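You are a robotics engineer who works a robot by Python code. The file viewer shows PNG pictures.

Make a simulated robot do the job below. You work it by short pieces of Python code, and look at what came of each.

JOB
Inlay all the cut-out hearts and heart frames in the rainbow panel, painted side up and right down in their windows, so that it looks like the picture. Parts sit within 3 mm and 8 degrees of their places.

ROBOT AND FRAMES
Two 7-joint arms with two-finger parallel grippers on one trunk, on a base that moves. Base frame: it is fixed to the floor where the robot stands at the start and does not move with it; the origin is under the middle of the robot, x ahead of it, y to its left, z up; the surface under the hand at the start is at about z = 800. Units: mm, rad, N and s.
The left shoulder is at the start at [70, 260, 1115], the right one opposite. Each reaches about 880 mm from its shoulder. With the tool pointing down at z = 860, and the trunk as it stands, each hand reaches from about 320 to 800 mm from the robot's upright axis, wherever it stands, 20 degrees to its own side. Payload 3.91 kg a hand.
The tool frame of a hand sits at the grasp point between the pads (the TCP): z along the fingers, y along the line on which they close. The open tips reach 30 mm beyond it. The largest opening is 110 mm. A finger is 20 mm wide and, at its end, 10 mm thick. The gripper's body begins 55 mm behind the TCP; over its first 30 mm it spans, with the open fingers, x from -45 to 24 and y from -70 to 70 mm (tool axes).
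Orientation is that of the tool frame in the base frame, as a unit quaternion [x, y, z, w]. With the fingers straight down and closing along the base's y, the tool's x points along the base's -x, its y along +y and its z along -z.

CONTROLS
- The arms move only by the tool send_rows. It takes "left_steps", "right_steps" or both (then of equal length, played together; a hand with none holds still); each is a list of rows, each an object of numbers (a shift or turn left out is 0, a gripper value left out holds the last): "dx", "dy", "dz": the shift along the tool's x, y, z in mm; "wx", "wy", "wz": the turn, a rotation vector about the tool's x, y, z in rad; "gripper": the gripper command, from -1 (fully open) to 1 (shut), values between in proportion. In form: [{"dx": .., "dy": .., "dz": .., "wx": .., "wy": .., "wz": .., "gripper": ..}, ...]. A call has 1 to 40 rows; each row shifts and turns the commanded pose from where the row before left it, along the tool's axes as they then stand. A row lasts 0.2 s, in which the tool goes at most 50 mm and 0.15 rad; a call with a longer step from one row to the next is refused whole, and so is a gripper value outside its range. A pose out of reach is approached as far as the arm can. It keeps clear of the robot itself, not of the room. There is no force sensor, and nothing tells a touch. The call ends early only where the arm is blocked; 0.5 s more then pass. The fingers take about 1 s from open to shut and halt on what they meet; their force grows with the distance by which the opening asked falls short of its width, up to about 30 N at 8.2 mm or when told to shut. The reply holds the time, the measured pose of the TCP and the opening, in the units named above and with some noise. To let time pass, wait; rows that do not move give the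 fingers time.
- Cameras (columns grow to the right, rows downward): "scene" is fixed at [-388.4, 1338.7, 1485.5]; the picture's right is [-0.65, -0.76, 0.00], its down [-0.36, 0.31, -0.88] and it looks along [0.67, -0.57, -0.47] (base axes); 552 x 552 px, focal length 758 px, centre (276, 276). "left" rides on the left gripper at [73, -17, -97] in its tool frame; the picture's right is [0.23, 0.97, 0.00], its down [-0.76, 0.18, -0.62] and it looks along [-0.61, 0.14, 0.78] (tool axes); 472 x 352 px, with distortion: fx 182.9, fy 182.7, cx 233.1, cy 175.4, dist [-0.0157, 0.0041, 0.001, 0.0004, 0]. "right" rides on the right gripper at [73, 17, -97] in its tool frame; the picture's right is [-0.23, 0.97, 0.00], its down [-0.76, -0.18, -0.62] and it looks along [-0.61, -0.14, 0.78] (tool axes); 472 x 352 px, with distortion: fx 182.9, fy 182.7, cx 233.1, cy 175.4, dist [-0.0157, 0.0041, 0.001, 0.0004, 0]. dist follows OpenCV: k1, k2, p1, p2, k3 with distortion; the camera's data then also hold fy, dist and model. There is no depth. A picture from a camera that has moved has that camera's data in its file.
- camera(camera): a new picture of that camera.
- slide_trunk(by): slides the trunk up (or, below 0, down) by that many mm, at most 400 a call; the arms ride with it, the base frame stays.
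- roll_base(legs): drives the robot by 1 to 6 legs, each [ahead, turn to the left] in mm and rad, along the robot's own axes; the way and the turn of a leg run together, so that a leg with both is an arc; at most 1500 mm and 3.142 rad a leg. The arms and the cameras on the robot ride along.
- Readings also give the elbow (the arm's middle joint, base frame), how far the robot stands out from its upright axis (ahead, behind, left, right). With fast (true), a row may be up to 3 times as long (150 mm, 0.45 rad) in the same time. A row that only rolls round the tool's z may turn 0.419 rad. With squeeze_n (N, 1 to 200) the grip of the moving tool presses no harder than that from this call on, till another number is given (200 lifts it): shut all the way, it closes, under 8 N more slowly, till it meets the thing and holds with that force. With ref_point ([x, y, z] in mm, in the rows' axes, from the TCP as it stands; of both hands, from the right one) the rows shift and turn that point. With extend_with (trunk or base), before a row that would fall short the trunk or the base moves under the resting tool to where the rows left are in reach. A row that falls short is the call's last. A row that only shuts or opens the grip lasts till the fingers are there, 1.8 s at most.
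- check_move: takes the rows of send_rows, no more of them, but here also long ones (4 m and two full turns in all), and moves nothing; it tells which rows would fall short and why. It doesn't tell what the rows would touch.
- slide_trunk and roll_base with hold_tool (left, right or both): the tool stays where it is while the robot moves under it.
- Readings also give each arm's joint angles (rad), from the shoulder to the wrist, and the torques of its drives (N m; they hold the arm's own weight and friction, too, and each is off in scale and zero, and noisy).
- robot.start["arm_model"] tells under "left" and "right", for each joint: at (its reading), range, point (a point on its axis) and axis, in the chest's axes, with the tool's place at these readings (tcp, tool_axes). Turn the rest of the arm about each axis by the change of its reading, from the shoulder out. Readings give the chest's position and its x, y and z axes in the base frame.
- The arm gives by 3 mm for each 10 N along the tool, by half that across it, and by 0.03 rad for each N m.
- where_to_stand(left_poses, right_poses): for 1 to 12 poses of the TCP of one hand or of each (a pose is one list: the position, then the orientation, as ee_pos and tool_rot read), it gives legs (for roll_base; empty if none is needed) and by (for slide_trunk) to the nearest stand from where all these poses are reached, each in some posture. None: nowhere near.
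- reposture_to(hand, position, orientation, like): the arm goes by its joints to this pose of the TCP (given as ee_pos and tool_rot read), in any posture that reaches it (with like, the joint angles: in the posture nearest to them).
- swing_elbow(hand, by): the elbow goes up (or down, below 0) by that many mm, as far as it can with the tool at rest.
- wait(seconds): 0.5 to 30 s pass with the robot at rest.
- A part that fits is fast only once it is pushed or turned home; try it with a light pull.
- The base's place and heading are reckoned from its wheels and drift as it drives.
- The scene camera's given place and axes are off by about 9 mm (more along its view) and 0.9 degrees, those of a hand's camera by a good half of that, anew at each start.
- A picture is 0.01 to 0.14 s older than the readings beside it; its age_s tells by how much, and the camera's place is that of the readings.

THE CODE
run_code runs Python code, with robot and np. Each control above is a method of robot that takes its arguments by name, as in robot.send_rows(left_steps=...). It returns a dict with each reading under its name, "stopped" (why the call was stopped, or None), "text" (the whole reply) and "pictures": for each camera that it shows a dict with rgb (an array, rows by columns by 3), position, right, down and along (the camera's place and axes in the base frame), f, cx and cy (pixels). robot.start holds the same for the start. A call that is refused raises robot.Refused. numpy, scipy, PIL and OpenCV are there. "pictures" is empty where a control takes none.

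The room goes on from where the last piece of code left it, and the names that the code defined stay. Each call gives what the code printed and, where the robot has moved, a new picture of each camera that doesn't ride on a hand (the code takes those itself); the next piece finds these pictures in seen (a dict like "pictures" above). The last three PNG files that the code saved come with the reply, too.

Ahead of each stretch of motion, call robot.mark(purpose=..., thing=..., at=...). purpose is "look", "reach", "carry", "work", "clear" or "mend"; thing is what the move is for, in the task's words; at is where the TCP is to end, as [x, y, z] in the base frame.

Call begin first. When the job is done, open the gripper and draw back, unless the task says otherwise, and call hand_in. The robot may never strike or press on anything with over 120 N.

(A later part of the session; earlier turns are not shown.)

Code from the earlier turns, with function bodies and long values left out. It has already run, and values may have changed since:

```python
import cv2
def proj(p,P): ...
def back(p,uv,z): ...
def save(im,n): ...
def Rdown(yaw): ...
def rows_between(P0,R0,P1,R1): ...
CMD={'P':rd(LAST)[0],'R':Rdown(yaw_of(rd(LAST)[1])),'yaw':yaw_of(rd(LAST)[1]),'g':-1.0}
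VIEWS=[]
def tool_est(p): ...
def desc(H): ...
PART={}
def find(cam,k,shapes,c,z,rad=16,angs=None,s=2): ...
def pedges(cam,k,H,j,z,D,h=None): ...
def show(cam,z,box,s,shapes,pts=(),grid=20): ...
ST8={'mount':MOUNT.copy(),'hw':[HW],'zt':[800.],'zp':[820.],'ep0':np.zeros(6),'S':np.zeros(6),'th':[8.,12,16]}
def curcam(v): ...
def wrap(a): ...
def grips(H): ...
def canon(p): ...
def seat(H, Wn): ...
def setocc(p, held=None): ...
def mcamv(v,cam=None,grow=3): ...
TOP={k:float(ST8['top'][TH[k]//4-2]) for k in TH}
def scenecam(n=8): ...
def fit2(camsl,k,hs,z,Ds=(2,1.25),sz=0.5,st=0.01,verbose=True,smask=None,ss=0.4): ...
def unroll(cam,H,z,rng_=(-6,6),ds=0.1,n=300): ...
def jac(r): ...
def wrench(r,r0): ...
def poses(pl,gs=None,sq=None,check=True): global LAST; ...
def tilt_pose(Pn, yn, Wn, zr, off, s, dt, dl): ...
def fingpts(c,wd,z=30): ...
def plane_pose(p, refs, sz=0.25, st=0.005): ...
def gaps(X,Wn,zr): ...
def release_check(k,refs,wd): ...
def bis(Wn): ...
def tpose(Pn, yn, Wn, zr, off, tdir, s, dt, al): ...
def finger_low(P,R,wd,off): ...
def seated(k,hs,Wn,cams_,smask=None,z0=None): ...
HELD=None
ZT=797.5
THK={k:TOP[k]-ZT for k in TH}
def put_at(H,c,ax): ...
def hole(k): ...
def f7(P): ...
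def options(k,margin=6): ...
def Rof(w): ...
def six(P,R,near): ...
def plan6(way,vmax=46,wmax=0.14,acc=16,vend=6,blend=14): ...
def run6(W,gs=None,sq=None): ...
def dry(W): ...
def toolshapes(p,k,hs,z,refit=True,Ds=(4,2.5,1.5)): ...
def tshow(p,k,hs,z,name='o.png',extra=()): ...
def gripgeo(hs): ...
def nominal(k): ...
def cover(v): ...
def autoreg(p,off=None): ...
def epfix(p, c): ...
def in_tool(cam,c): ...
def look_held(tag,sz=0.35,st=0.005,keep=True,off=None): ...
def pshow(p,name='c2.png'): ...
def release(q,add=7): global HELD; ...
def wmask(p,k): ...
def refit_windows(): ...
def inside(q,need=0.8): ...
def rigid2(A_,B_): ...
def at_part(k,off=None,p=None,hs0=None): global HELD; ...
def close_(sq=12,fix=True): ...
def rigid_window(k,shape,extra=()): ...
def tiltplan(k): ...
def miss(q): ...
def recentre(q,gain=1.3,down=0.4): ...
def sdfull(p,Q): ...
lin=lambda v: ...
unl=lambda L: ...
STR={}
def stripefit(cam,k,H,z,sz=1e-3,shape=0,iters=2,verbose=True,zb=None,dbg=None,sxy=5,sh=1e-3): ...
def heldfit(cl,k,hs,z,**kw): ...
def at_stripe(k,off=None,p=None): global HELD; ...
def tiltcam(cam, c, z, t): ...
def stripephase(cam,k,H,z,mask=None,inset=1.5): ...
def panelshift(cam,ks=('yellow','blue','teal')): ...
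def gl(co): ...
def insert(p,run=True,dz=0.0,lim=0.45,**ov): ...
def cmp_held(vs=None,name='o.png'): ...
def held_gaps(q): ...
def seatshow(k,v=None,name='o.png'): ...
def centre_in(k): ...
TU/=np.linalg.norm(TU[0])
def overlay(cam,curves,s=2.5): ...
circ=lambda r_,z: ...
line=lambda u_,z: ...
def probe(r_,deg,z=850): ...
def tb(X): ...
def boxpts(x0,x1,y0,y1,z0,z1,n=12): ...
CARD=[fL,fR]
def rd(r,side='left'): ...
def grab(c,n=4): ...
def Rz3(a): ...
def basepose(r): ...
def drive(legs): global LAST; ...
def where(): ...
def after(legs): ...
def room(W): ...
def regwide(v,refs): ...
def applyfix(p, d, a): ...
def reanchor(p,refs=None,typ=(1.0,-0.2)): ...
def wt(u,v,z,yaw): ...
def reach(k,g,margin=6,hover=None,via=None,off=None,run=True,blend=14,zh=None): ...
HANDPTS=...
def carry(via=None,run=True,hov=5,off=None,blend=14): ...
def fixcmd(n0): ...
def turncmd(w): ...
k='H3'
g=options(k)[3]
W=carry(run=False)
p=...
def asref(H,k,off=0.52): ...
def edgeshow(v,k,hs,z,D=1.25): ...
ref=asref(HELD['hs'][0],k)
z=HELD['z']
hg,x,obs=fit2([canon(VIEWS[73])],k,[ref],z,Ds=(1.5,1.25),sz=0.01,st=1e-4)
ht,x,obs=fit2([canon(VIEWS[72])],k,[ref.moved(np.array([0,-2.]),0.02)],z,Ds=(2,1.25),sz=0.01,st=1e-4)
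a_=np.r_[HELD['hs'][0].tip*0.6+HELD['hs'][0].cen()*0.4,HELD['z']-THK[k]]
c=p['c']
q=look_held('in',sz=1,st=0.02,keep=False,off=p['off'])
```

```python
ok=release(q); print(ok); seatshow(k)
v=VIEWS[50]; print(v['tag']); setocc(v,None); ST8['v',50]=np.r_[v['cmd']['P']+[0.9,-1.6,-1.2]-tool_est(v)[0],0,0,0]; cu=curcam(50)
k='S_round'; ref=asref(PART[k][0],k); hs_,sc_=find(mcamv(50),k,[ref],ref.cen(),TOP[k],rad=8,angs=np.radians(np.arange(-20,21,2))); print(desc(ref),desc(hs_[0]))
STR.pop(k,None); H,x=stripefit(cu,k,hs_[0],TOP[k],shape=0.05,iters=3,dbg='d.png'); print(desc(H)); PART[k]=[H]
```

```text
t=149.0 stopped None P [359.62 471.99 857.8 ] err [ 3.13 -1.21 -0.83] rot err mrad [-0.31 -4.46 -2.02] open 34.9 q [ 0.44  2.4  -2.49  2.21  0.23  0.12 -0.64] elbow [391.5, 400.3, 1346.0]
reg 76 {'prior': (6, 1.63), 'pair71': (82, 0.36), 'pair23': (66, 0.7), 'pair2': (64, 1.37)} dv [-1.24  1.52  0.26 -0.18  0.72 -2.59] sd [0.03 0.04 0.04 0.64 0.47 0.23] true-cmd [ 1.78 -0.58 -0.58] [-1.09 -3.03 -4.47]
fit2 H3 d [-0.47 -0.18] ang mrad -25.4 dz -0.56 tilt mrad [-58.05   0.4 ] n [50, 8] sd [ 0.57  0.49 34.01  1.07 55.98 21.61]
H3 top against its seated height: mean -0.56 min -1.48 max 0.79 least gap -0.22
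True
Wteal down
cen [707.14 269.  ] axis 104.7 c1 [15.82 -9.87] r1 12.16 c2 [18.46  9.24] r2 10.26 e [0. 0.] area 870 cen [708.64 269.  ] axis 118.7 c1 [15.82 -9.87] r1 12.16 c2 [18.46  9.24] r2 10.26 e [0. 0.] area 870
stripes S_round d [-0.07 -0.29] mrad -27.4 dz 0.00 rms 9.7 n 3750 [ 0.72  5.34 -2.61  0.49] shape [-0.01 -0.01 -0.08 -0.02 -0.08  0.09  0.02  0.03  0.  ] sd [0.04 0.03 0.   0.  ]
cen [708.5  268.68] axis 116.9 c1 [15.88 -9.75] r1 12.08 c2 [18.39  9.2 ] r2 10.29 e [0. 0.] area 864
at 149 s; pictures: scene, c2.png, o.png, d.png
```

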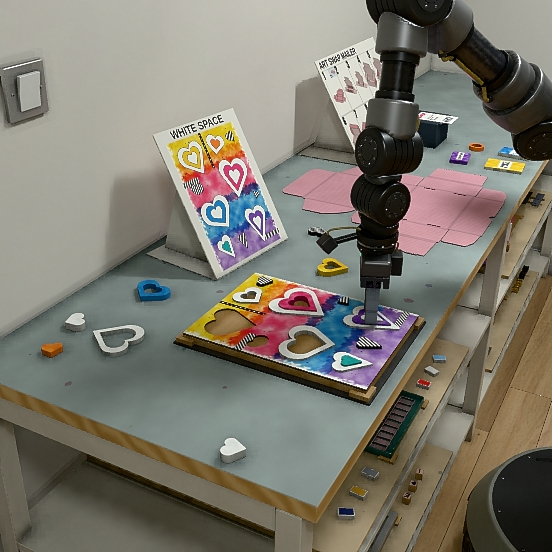

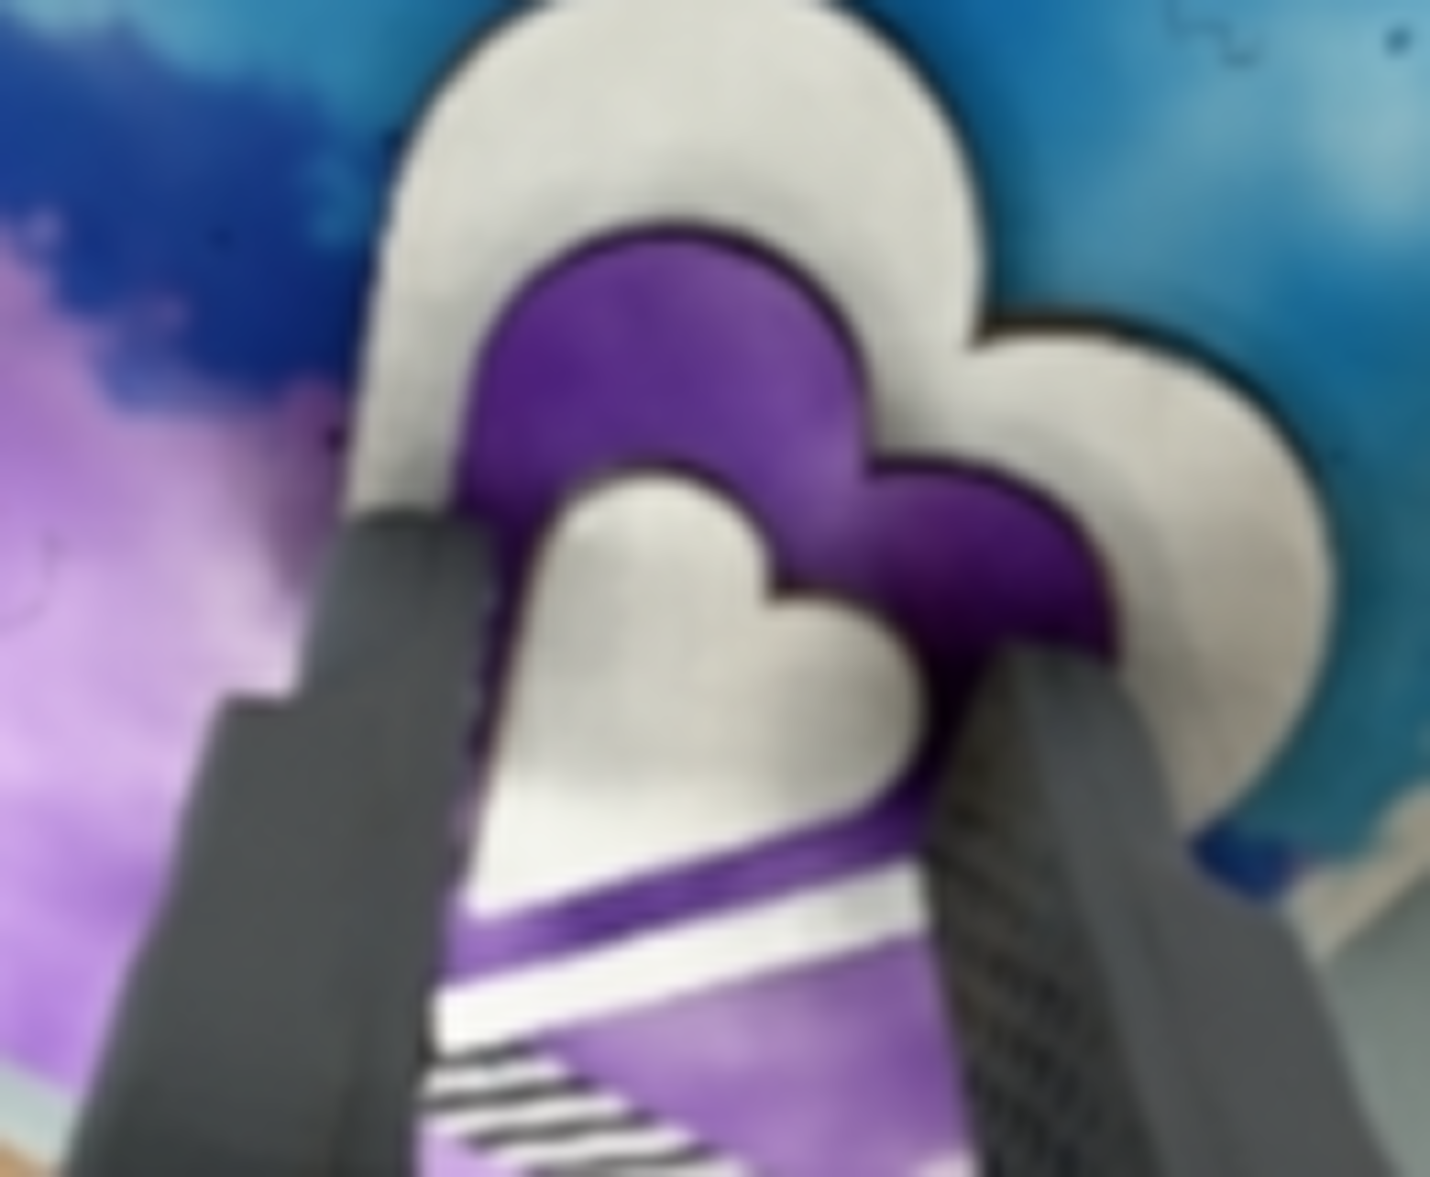

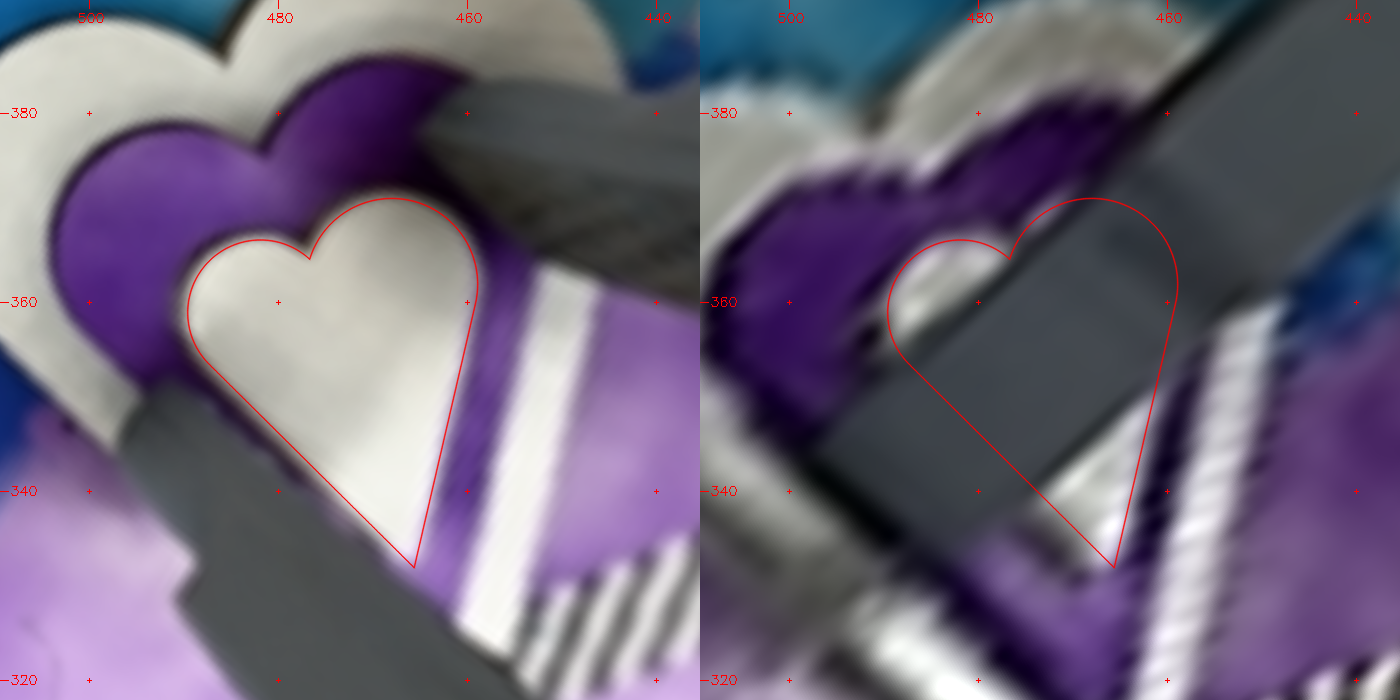

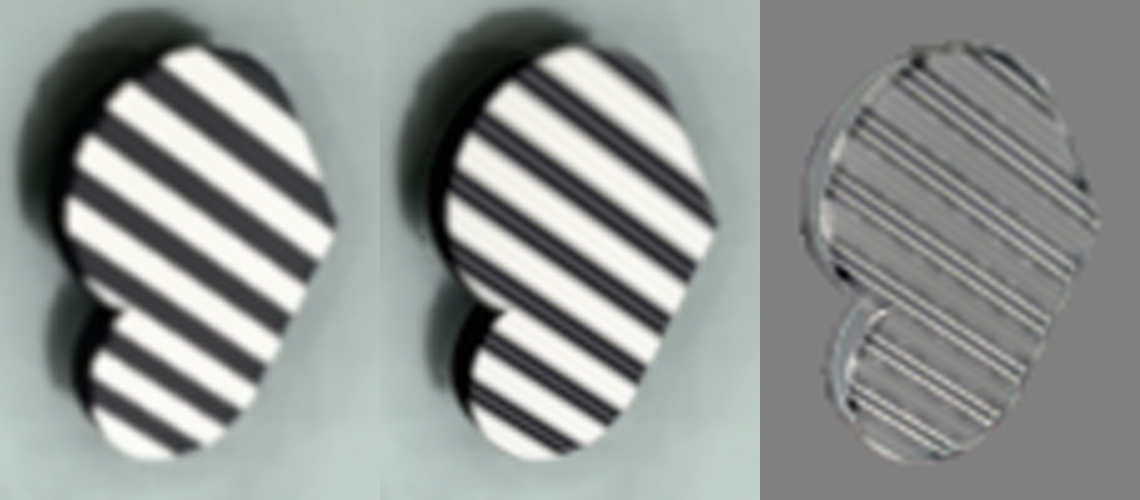

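```python
grips0=grips
def grips(H):
    out=grips0(H)
    if min(g['foot'] for g in out)<4:
        c1,r1,c2,r2=H.p[2:4],H.p[4],H.p[5:7],H.p[7]; L=np.linalg.norm(c2-c1); t=(c2-c1)/L; m=np.array([-t[1],t[0]]); m*=np.sign(m@(c1-H.tip)); s=(r1-r2)/L
        n=t*s+m*np.sqrt(1-s*s); e=(c1+n*r1+c2+n*r2)/2; w=n@(e-H.tip); P=e-n*w/2; t=np.array([-n[1],n[0]])
        out=[dict(side=2,sg=sg,P=P,yaw=np.arctan2(-sg*n[0],sg*n[1]),w=w,foot=t@(H.tip-e),Ls=L,off=(P-H.cen())@t) for sg in (1,-1)]
    return out
op=options(k)
g=[o for o in op if abs(wrap(o['yaw']+2.6))<0.5][0]; g['yaw']=-2.6+wrap(g['yaw']+2.6); print(g)
W=reach(k,g,run=False); print(np.c_[tb(W),W[:,2:4]])
for nm,sl in (('body',slice(0,144)),('cam',slice(204,288)),('wrist',slice(372,None))):
    HP=HANDPTS; HANDPTS=HP[sl]; print(nm,end=' '); room([np.r_[g['P'],z_,g['yaw'],0,0] for z_ in (835,860,880)]); HANDPTS=HP
```

```text
S_round 0 cam on tip side yaw 0.43 -> -1.32 q7 3.1 -> 0.5 w 28.3 foot -0/19 off 1.3 table 99.0  panel 8.3 Wblue
S_round 1 cam on lobe side yaw -2.71 -> -4.46 q7 0.0 -> -2.6 w 28.3 foot -0/19 off 1.3 table 99.0  panel 8.2 Wblue
{'side': 2, 'sg': -1, 'P': array([707.94, 266.8 ]), 'yaw': np.float64(-2.709688378476166), 'w': np.float64(28.32280058522534), 'foot': np.float64(-0.37855273490620694), 'Ls': np.float64(19.118604968316195), 'off': np.float64(1.2909923256313753), 'Pp': array([425.97, 664.63]), 'a': np.float64(-1.7524266747468416)}
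14 every row is in reach
room: card 17 wall 181
[[504.05 311.36 867.77  -2.36]
 [515.61 296.72 878.85  -2.37]
 [540.15 265.64 878.85  -2.41]
 [567.29 231.26 877.99  -2.45]
 [594.44 196.88 877.12  -2.48]
 [621.58 162.5  876.26  -2.52]
 [648.73 128.12 875.4   -2.56]
 [675.87  93.75 874.53  -2.6 ]
 [703.02  59.37 873.67  -2.64]
 [730.16  24.99 872.81  -2.67]
 [750.86  -1.23 868.05  -2.7 ]
 [755.56  -7.18 850.19  -2.71]
 [755.56  -7.18 839.05  -2.71]
 [755.56  -7.18 835.05  -2.71]]
body room: card 68 wall 253
cam room: card 17 wall 180
wrist room: card 84 wall 223
at 149 s; pictures: scene
```

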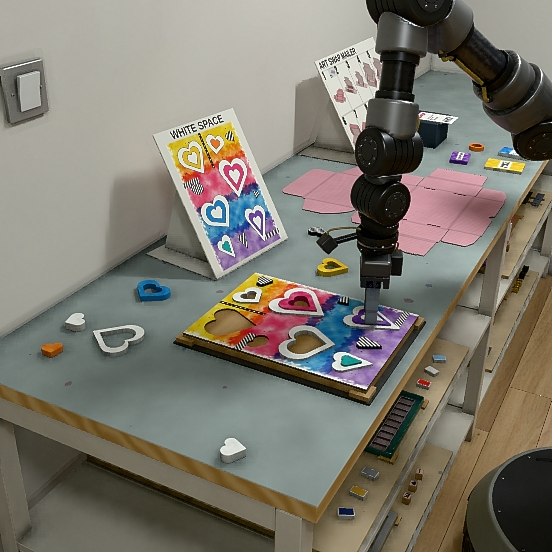

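```python
ft=tb(back(curcam(50),np.array([[492/2.5,41/2.5],[0,150/2.5]]),ZT+1)); print('card foot',ft)
if ft[0,0]>800:
    reach(k,g); p=at_stripe(k); print(seat(HELD['hs'][0],hole(k)[0]))
```

```text
card foot [[798.26  53.19]
 [814.41 176.2 ]]
at 149 s; pictures: none, as the robot has not moved
```

```python
dC=np.r_[np.array([-6,9.])@TU,0]; CARD=[c_+dC for c_ in CARD]
W=reach(k,g,run=False)
if room(W)>14:
    reach(k,g); p=at_stripe(k); print(seat(HELD['hs'][0],hole(k)[0]))
```

```text
14 every row is in reach
room: card 13 wall 181
room: card 13 wall 181
at 149 s; pictures: scene
```

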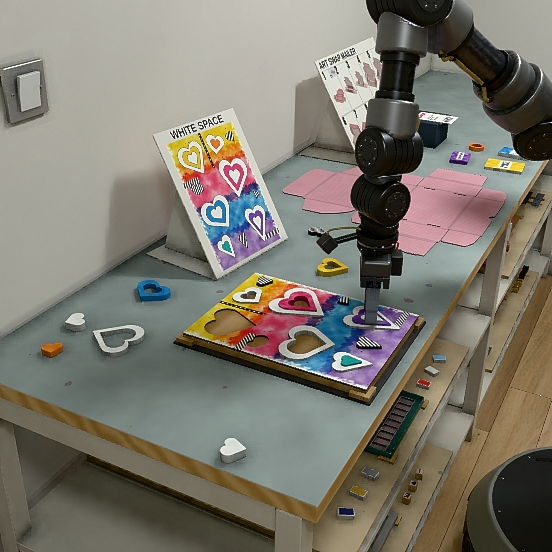

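```python
cr_,cd_,ca_=np.array([0.23,0.97,0]),np.array([-0.76,0.18,-0.62]),np.array([-0.61,0.14,0.78]); cube=boxpts(-15,15,-15,15,-28,1,7)@np.array([cr_,cd_,ca_])+[73,-17,-97]
ims=[]
for i in (42,37,62,70):
    v=VIEWS[i]; cu=curcam(i); s_=v['scene']; ctr=proj(s_,cu['P']+cu['R']@[80,-17,-105]); u0,v0=int(ctr[0]-22),int(ctr[1]-22); S_=8
    im=cv2.resize(np.clip(s_['rgbf'][v0:v0+44,u0:u0+44]*1.6,0,255).astype(np.uint8),None,fx=S_,fy=S_,interpolation=cv2.INTER_CUBIC)
    for q_ in proj(s_,cube@cu['R'].T+cu['P']): cv2.circle(im,(int((q_[0]-u0+.5)*S_),int((q_[1]-v0+.5)*S_)),1,(255,0,0),-1)
    ims.append(im)
save(np.hstack(ims),'o.png'); HANDPTS=HANDPTS.copy(); HANDPTS[204:288]=cube; room(W)
```

```text
room: card 27 wall 177
at 149 s; pictures: o.png
```

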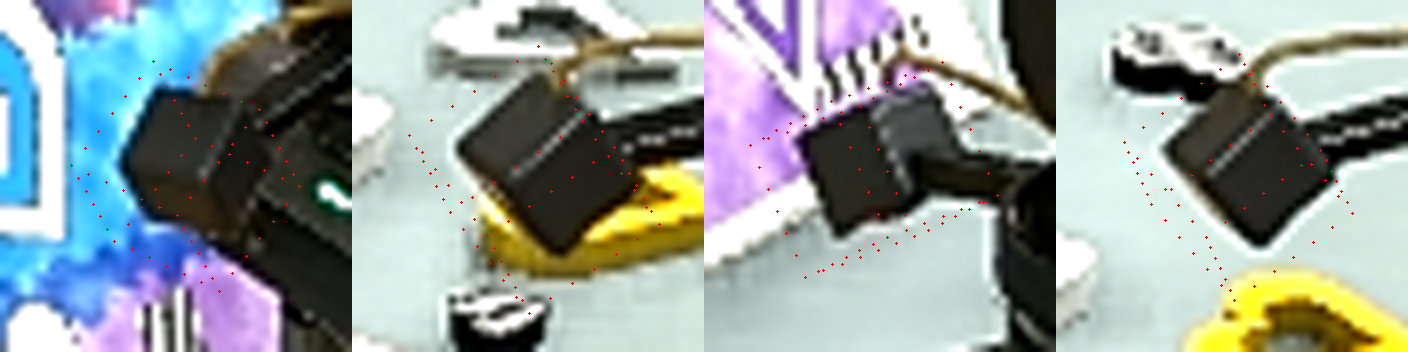

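```python
reach(k,g); p=at_stripe(k); print(seat(HELD['hs'][0],hole(k)[0]))
```

```text
t=152.1 stopped None P [708.19 264.37 833.5 ] err [ 1.65 -3.43 -1.55] rot err mrad [0.   0.   3.03] open 39.8 q [-0.42  2.28 -0.88  1.98 -0.13  0.24  0.03] elbow [597.6, 252.0, 1315.6]
stripes S_round d [-2.36 -0.39] mrad -6.4 dz -0.00 rms 11.5 n 1766 [3.86 5.38 2.43 0.47] shape [ 0.04 -0.04 -0.07 -0.01 -0.16  0.03  0.05 -0.06  0.  ] sd [0.05 0.04 0.01 0.  ]
stripes S_round d [ 0.01 -0.  ] mrad 0.4 dz -0.03 rms 11.6 n 1762 [3.87 5.38 2.42 0.47] shape [ 0.01 -0.   -0.01 -0.   -0.02  0.01  0.01 -0.01  0.  ] sd [0.09 0.04 0.   0.19]
part higher than planned: by readings 1.36, by size 0.79, taken 0.81
stripes S_round d [ 0.04 -0.03] mrad -6.9 dz 0.00 rms 11.5 n 1757 [3.87 5.37 2.37 0.47] shape [ 0.11  0.03 -0.15 -0.1  -0.11  0.04  0.07 -0.05  0.  ] sd [0.1  0.09 0.01 0.  ]
grip centre off [-2.33 -0.37] yaw off -0.007 width 28.1
(array([431.3 , 665.57]), np.float64(1.8262379658473378), np.float64(0.6329789022112157), np.float64(0.08533180322433892))
at 152 s; pictures: scene, d.png, o.png
```

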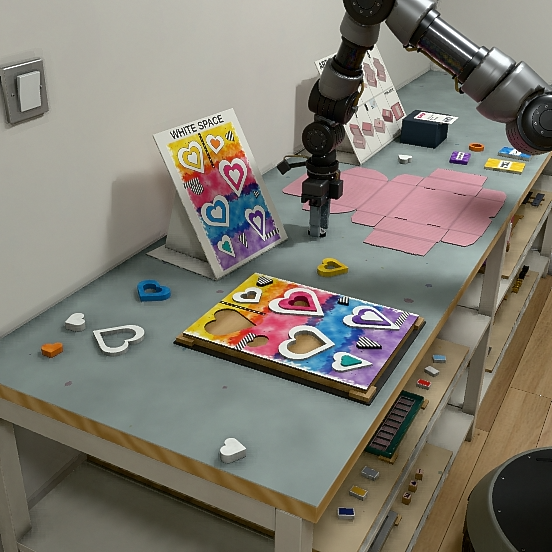

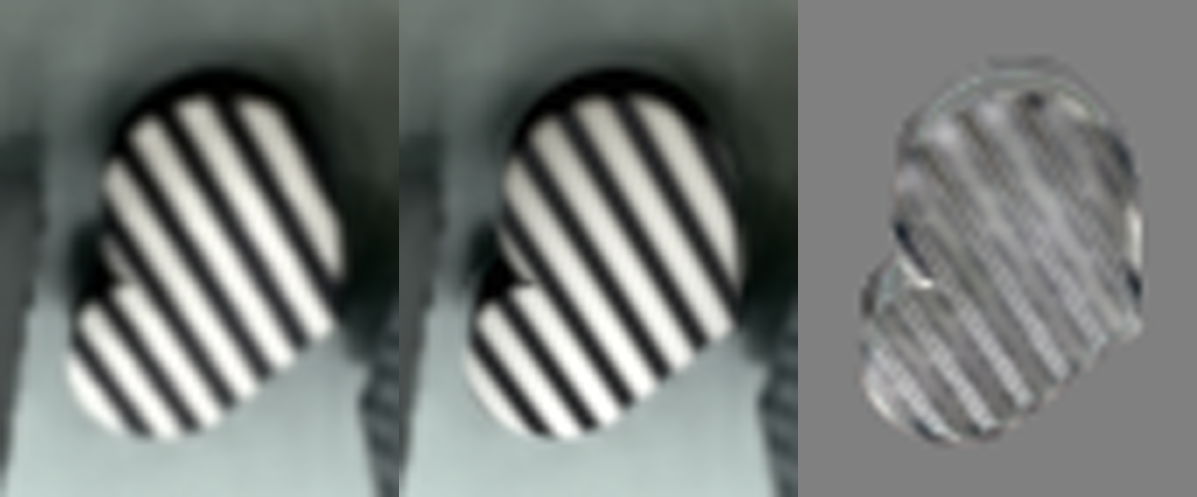

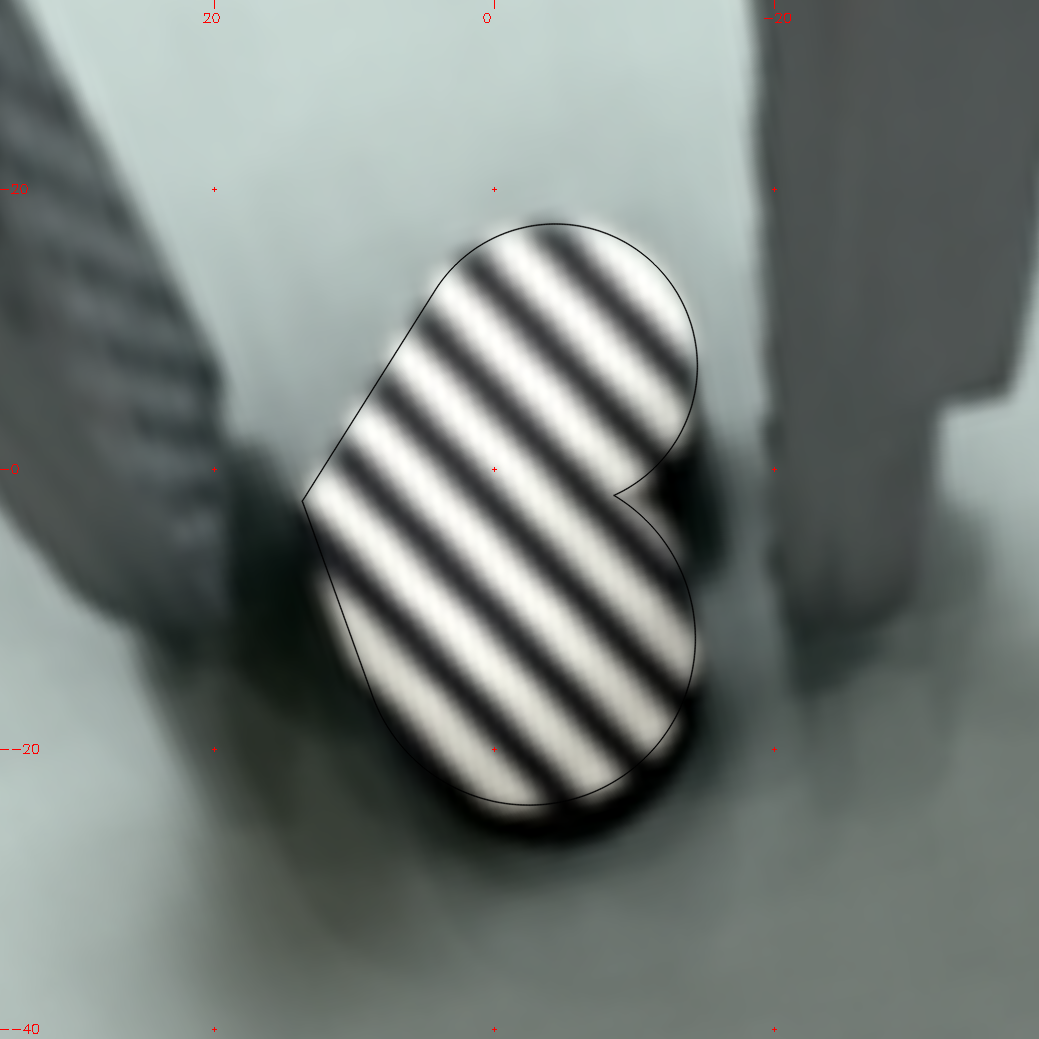

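```python
p=close_(); HELD['yaw1']=g['yaw']+g['a']; W=carry(run=False); print(np.c_[tb(W),W[:,2:4]])
if 'every row' in dry(W) and abs(HELD['w']-27.4)<2 and room(W)>20: carry(); p=look_held('hover'); pshow(p); insert(p,run=False)
```

```text
t=153.4 stopped None P [709.88 265.77 834.7 ] err [ 1.22 -3.   -1.16] rot err mrad [0.   0.   3.03] open 27.8 q [-0.41  2.28 -0.89  1.97 -0.13  0.24  0.03] elbow [593.3, 254.6, 1321.4]
stripes S_round d [ 0.03 -0.18] mrad -9.2 dz 0.37 rms 13.1 n 1558 [3.88 5.37 2.41 0.48] shape [-0.  0. -0.  0. -0. -0.  0. -0.  0.] sd [0.05 0.02 0.   0.09]
grip centre off [0.04 0.3 ] yaw off -0.009 width 28.1
fingertips above underside 4.23
play 0.63 rms 0.09 {'al': 0.13, 'd1': np.float64(1.375221900774102), 'd2': 2.6, 's0': 1.3, 'sc': np.float64(-0.6930222599737389), 'b': array([-0.99, -0.15])}
18 every row is in reach
room: card 29 wall 175
[[757.89  -7.04 845.01  -2.71]
 [757.86  -6.93 869.4   -2.71]
 [750.22  22.22 882.48  -2.82]
 [740.77  58.29 882.32  -2.95]
 [731.32  94.37 882.17  -3.08]
 [721.87 130.44 882.02  -3.22]
 [712.42 166.51 881.87  -3.35]
 [702.97 202.58 881.71  -3.48]
 [693.52 238.65 881.56  -3.62]
 [684.07 274.73 881.41  -3.75]
 [674.62 310.8  881.26  -3.88]
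 [665.18 346.87 881.1   -4.02]
 [655.73 382.94 880.95  -4.15]
 [646.28 419.01 880.8   -4.28]
 [638.94 447.01 880.31  -4.38]
 [634.41 464.32 875.22  -4.45]
 [633.93 466.14 864.58  -4.45]
 [633.93 466.14 860.58  -4.45]]
room: card 29 wall 175
play 0.63 rms 0.09 {'al': 0.13, 'd1': np.float64(1.375221900774102), 'd2': 2.6, 's0': 1.3, 'sc': np.float64(-0.6930222599737389), 'b': array([-0.99, -0.15])}
t=157.5 stopped None P [422.72 663.02 860.7 ] err [ 1.45 -1.57  0.12] rot err mrad [3.1  0.13 3.78] open 27.8 q [ 0.79  2.35 -2.56  1.44  0.19  0.6  -2.63] elbow [359.3, 453.2, 1276.6]
reg 79 {'prior': (6, 0.59), 'pair6': (42, 1.01), 'pair7': (36, 0.88), 'pair2': (72, 0.93)} dv [ 0.08 -0.23  0.13 -2.12  0.74 -1.37] sd [0.04 0.05 0.05 0.76 0.55 0.31] true-cmd [ 1.11 -2.7   0.25] [-0.01  0.58  3.31]
stripes S_round d [-0.15 -0.05] mrad 0.5 dz 0.28 rms 10.4 n 1561 [3.88 5.37 2.41 0.46] shape [-0.  0. -0.  0. -0.  0.  0.  0.  0.] sd [0.05 0.02 0.   0.1 ]
gap   [ 0.3   0.38 -0.56 -1.68 -1.55 -0.25  1.62  2.64 -0.92  0.73  2.4   2.87  2.12  2.09]
depth [-5.42 -5.94 -6.51 -7.55 -8.64 -9.16 -8.82 -8.27 -8.76 -8.84 -8.11 -7.05 -6.34 -5.87]
offset at the part [ 1.09 -2.71  0.25] yaw 0.0033
fingers over rim [4.63 2.33 1.26 1.26 1.26 1.93 2.58 1.36]
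at 158 s; pictures: scene, d.png, c2.png
```

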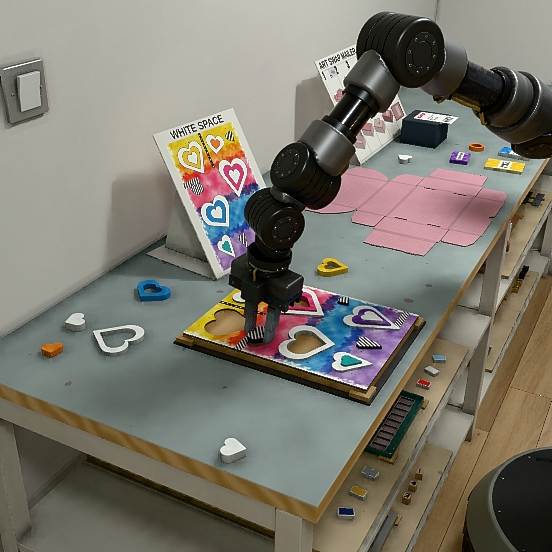

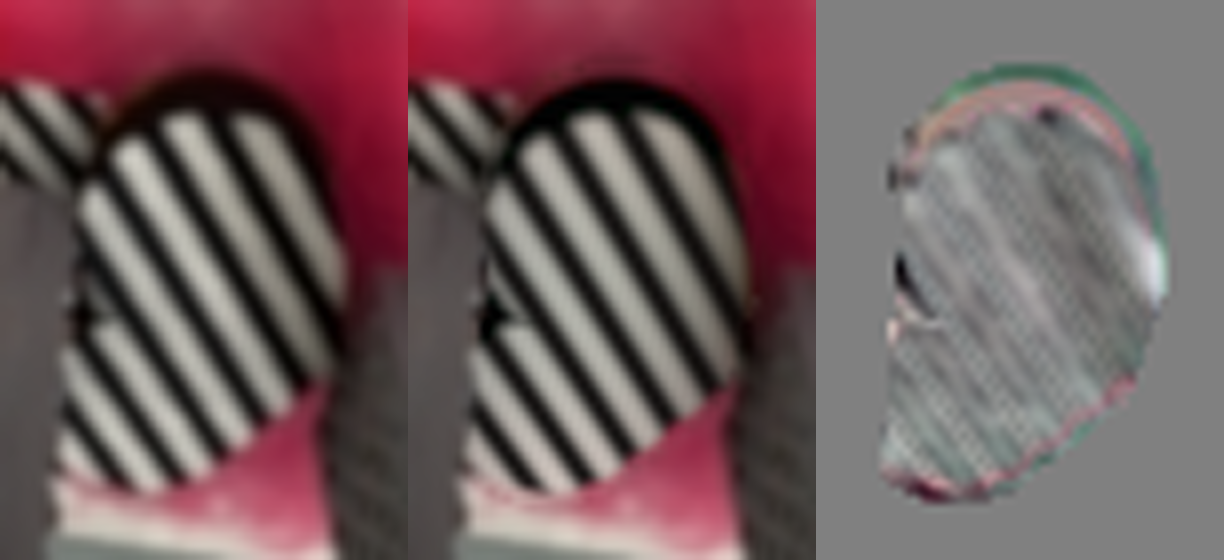

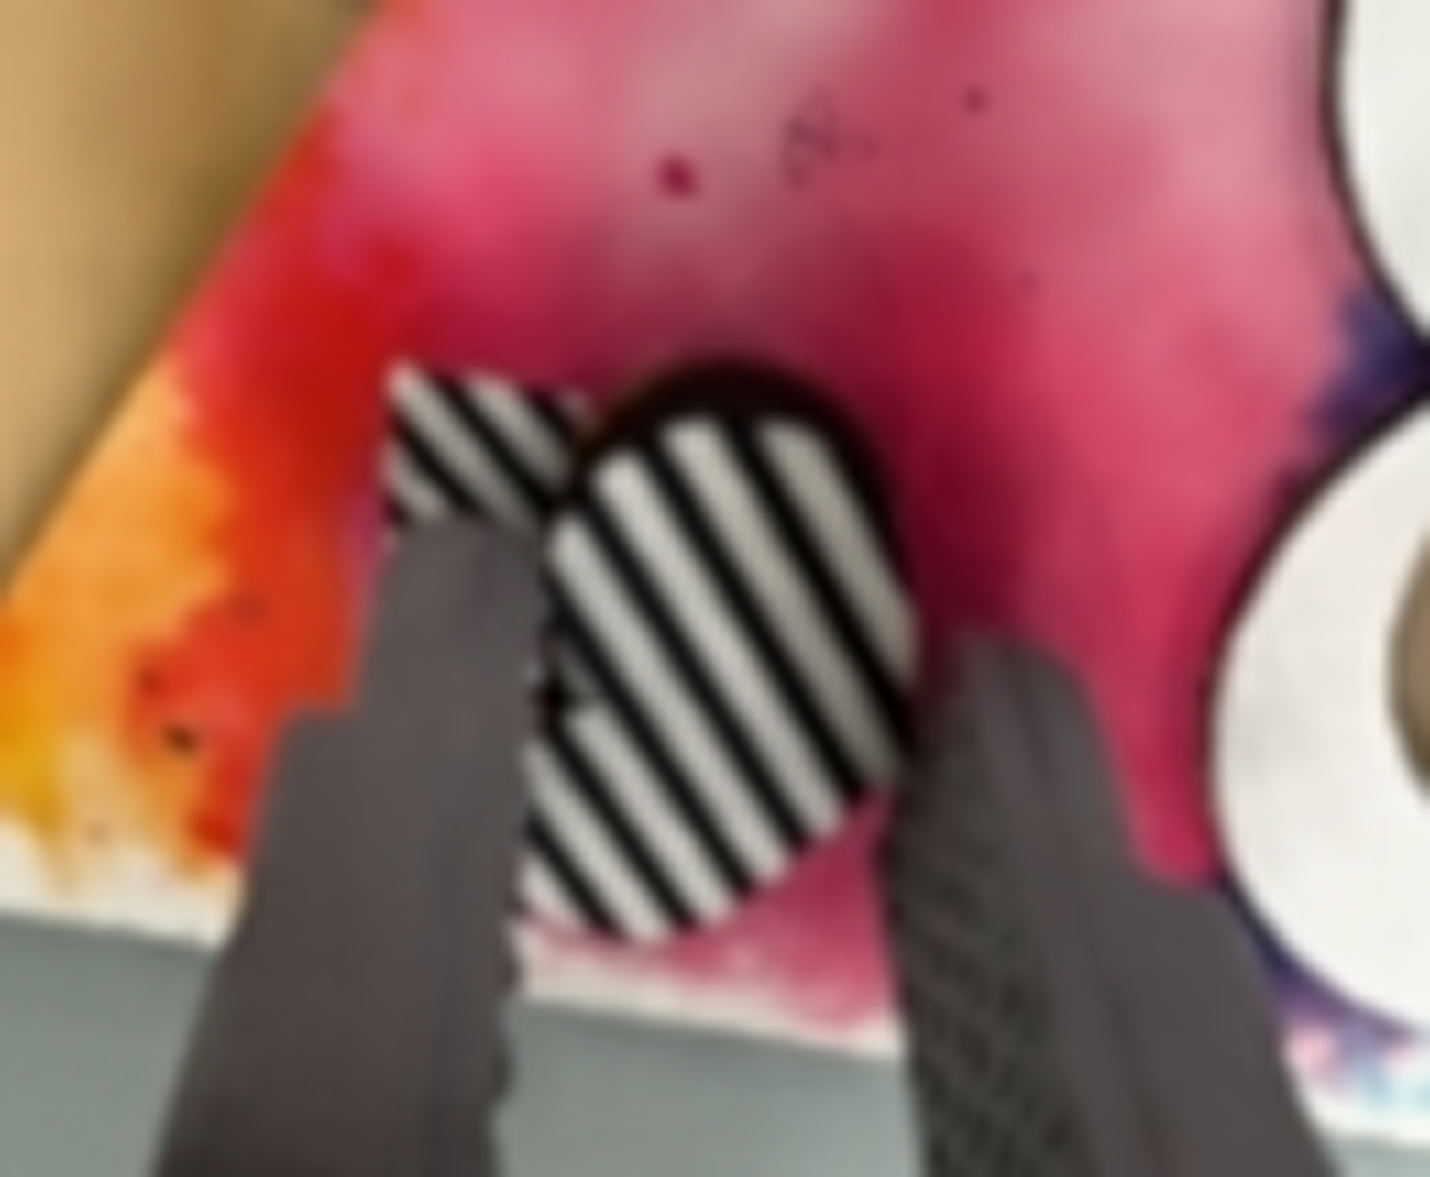

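```python
insert(p,d1=1.55); q=look_held('in',sz=1,st=0.02,keep=False,off=p['off']); X=held_gaps(q); pshow(q)
```

```text
fingers over rim [4.63 2.33 1.08 1.08 1.08 1.75 2.41 1.36]
t=160.1 stopped None P [427.01 665.34 850.2 ] err [ 2.15 -2.11 -0.83] rot err mrad [ 0.    0.   -1.72] open 27.8 q [ 0.76  2.27 -2.55  1.39  0.1   0.67 -2.63] elbow [388.7, 452.5, 1262.5]
reg 80 {'prior': (6, 1.06), 'pair6': (38, 1.46), 'pair7': (32, 1.3), 'pair2': (64, 1.03)} dv [ 0.59 -0.33  0.21 -1.11  1.25 -1.08] sd [0.04 0.04 0.05 0.72 0.51 0.32] true-cmd [ 1.87 -3.09 -0.13] [-0.62 -0.09 -1.91]
stripes S_round d [0.15 0.06] mrad -0.9 dz -0.22 rms 10.2 n 1529 [3.88 5.37 2.41 0.46] shape [-0.    0.   -0.    0.   -0.   -0.    0.   -0.   -2.05] sd [0.06 0.03 0.   0.11]
gap   [0.9  0.92 0.68 0.19 0.03 0.26 0.79 1.3  0.06 0.3  0.76 1.14 1.18 1.04]
depth [3.2  3.19 3.19 3.19 3.19 3.19 3.2  3.2  3.2  3.21 3.21 3.21 3.21 3.2 ]
offset at the part [ 1.87 -3.09 -0.13] yaw -0.0019
by the grip measurement:
gap   [ 0.9   0.93  0.64  0.05 -0.13  0.16  0.8   1.31 -0.06  0.28  0.85  1.3   1.3   1.17]
depth [2.98 2.98 2.97 2.97 2.97 2.98 2.98 2.98 2.99 2.99 2.99 2.99 2.99 2.99]
at 160 s; pictures: scene, d.png, c2.png
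```

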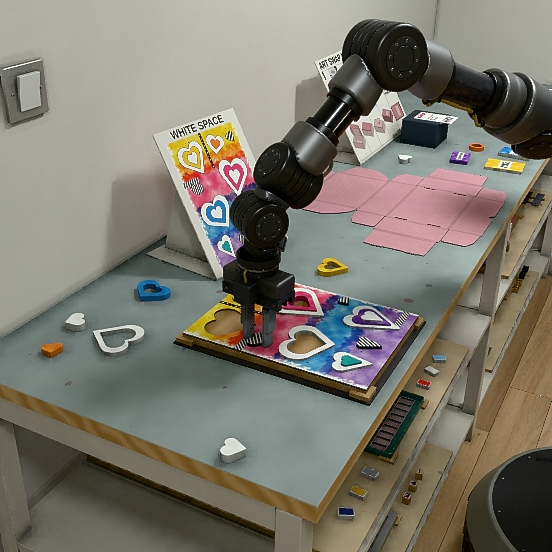

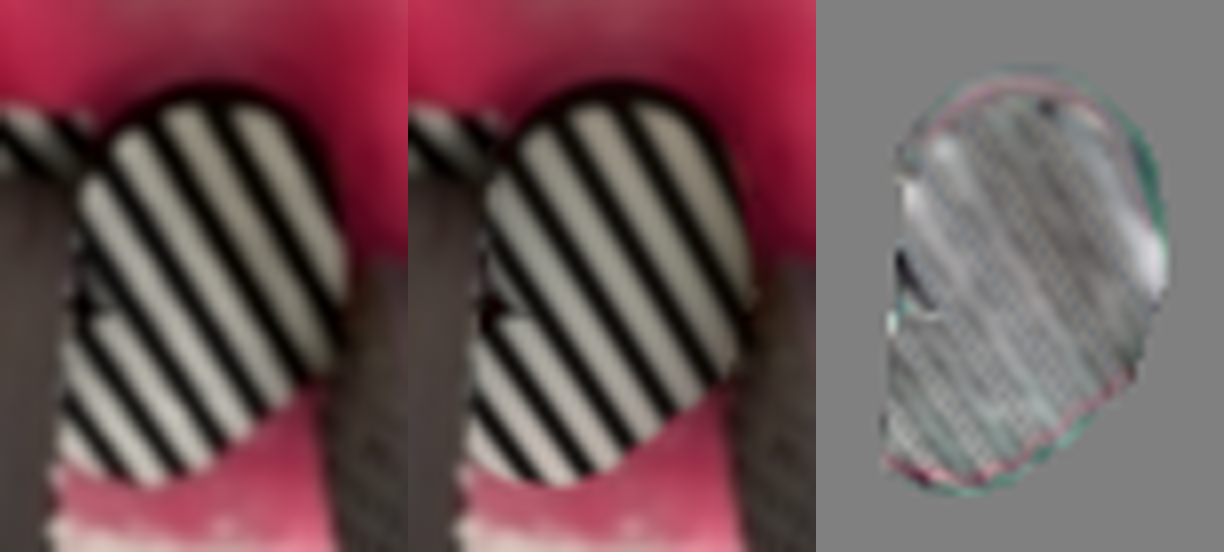

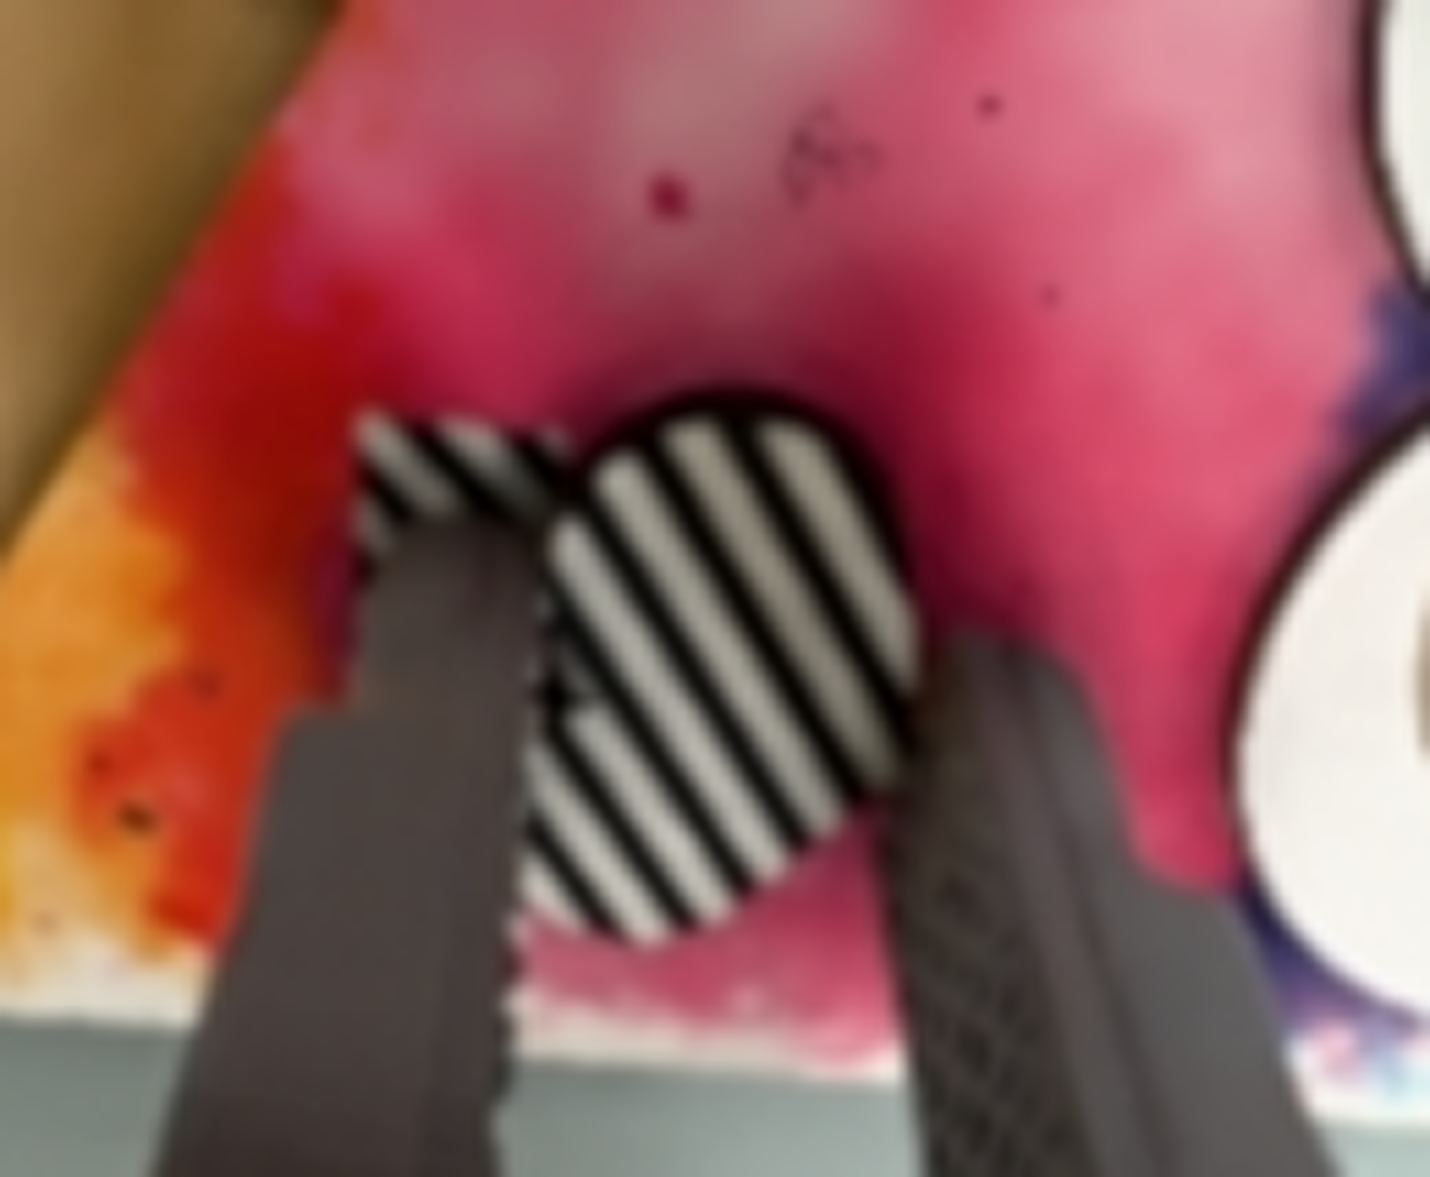

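```python
ok=release(q); print(ok); refit_windows()
sh,hd=where()
def probe(r_,deg,zs=(882,850),dyaw=0.9):
    a0=wrap(np.arctan2(*(CMD['P'][:2]-sh)[::-1])-hd); P0,R0=CMD['P'],CMD['R']; rows=[]
    for f,z in [(f,zs[0]) for f in np.linspace(0,1,9)[1:]]+[(1,zs[1])]:
        a_=a0+(np.radians(deg)-a0)*f; rr=np.linalg.norm(CMD['P'][:2]-sh)*(1-f)+r_*f; P1=np.r_[sh+rr*np.array([np.cos(hd+a_),np.sin(hd+a_)]),z]; R1=Rdown(CMD['yaw']+(a_-a0)+2.0*f)
        rows.append({a:float(b) for a,b in rows_between(P0,R0,P1,R1).items()}); P0,R0=P1,R1
    return 'every row' in robot.check_move(left_steps=rows)['text']
for h in (0,60,90,120,150):
    print(h,'near@66',[r_ for r_ in (220,235,250,265,280,295) if probe(r_,66,(885-h,850-h))],'near@126',[r_ for r_ in (250,280,310) if probe(r_,126,(885-h,835-h))],'far@87',[r_ for r_ in (600,615,630,645,660,675) if probe(r_,87,(885-h,835-h))])
```

```text
t=161.7 stopped None P [427.51 665.24 851.8 ] err [ 2.65 -2.21  0.77] rot err mrad [ 0.    0.   -1.72] open 35.0 q [ 0.76  2.27 -2.55  1.38  0.1   0.67 -2.63] elbow [389.0, 453.2, 1264.5]
reg 81 {'prior': (6, 1.0), 'pair6': (34, 1.3), 'pair7': (32, 1.27), 'pair2': (58, 1.02)} dv [ 1.01  0.17 -1.02 -1.12  1.03 -0.94] sd [0.05 0.04 0.06 0.74 0.51 0.32] true-cmd [ 2.74 -3.55 -0.48] [-0.8   2.34 -1.96]
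stripes S_round d [ 0.78 -0.41] mrad -5.6 dz 0.34 rms 9.9 n 1650 [3.88 5.37 2.41 0.46] shape [ 0.   -0.   -0.   -0.    0.    0.   -0.    0.    0.69] sd [0.04 0.05 0.   0.1 ]
S_round top against its seated height: mean 0.34 min 0.34 max 0.34 least gap -0.31
True
window yellow changed by 0.18 cen [507.   666.03] axis 35.1 c1 [ 60.1 -19.1] r1 23.00 c2 [58.91 22.31] r2 26.35 e [0. 0.] area 4965
base (table) [ 66.63 -55.53] heading (table) -65.1 shoulder [331.95  -9.65]
0 near@66 [280, 295] near@126 [280, 310] far@87 [600, 615, 630, 645, 660, 675]
60 near@66 [265, 280, 295] near@126 [280, 310] far@87 [600, 615, 630, 645, 660, 675]
90 near@66 [250, 265, 280, 295] near@126 [250, 280, 310] far@87 [600, 615, 630, 645, 660]
120 near@66 [235, 250, 265, 280, 295] near@126 [250, 280, 310] far@87 [600, 615, 630, 645]
150 near@66 [220, 235, 250, 265, 280, 295] near@126 [280, 310] far@87 [600, 615, 630, 645]
at 162 s; pictures: scene, d.png, c2.png
```

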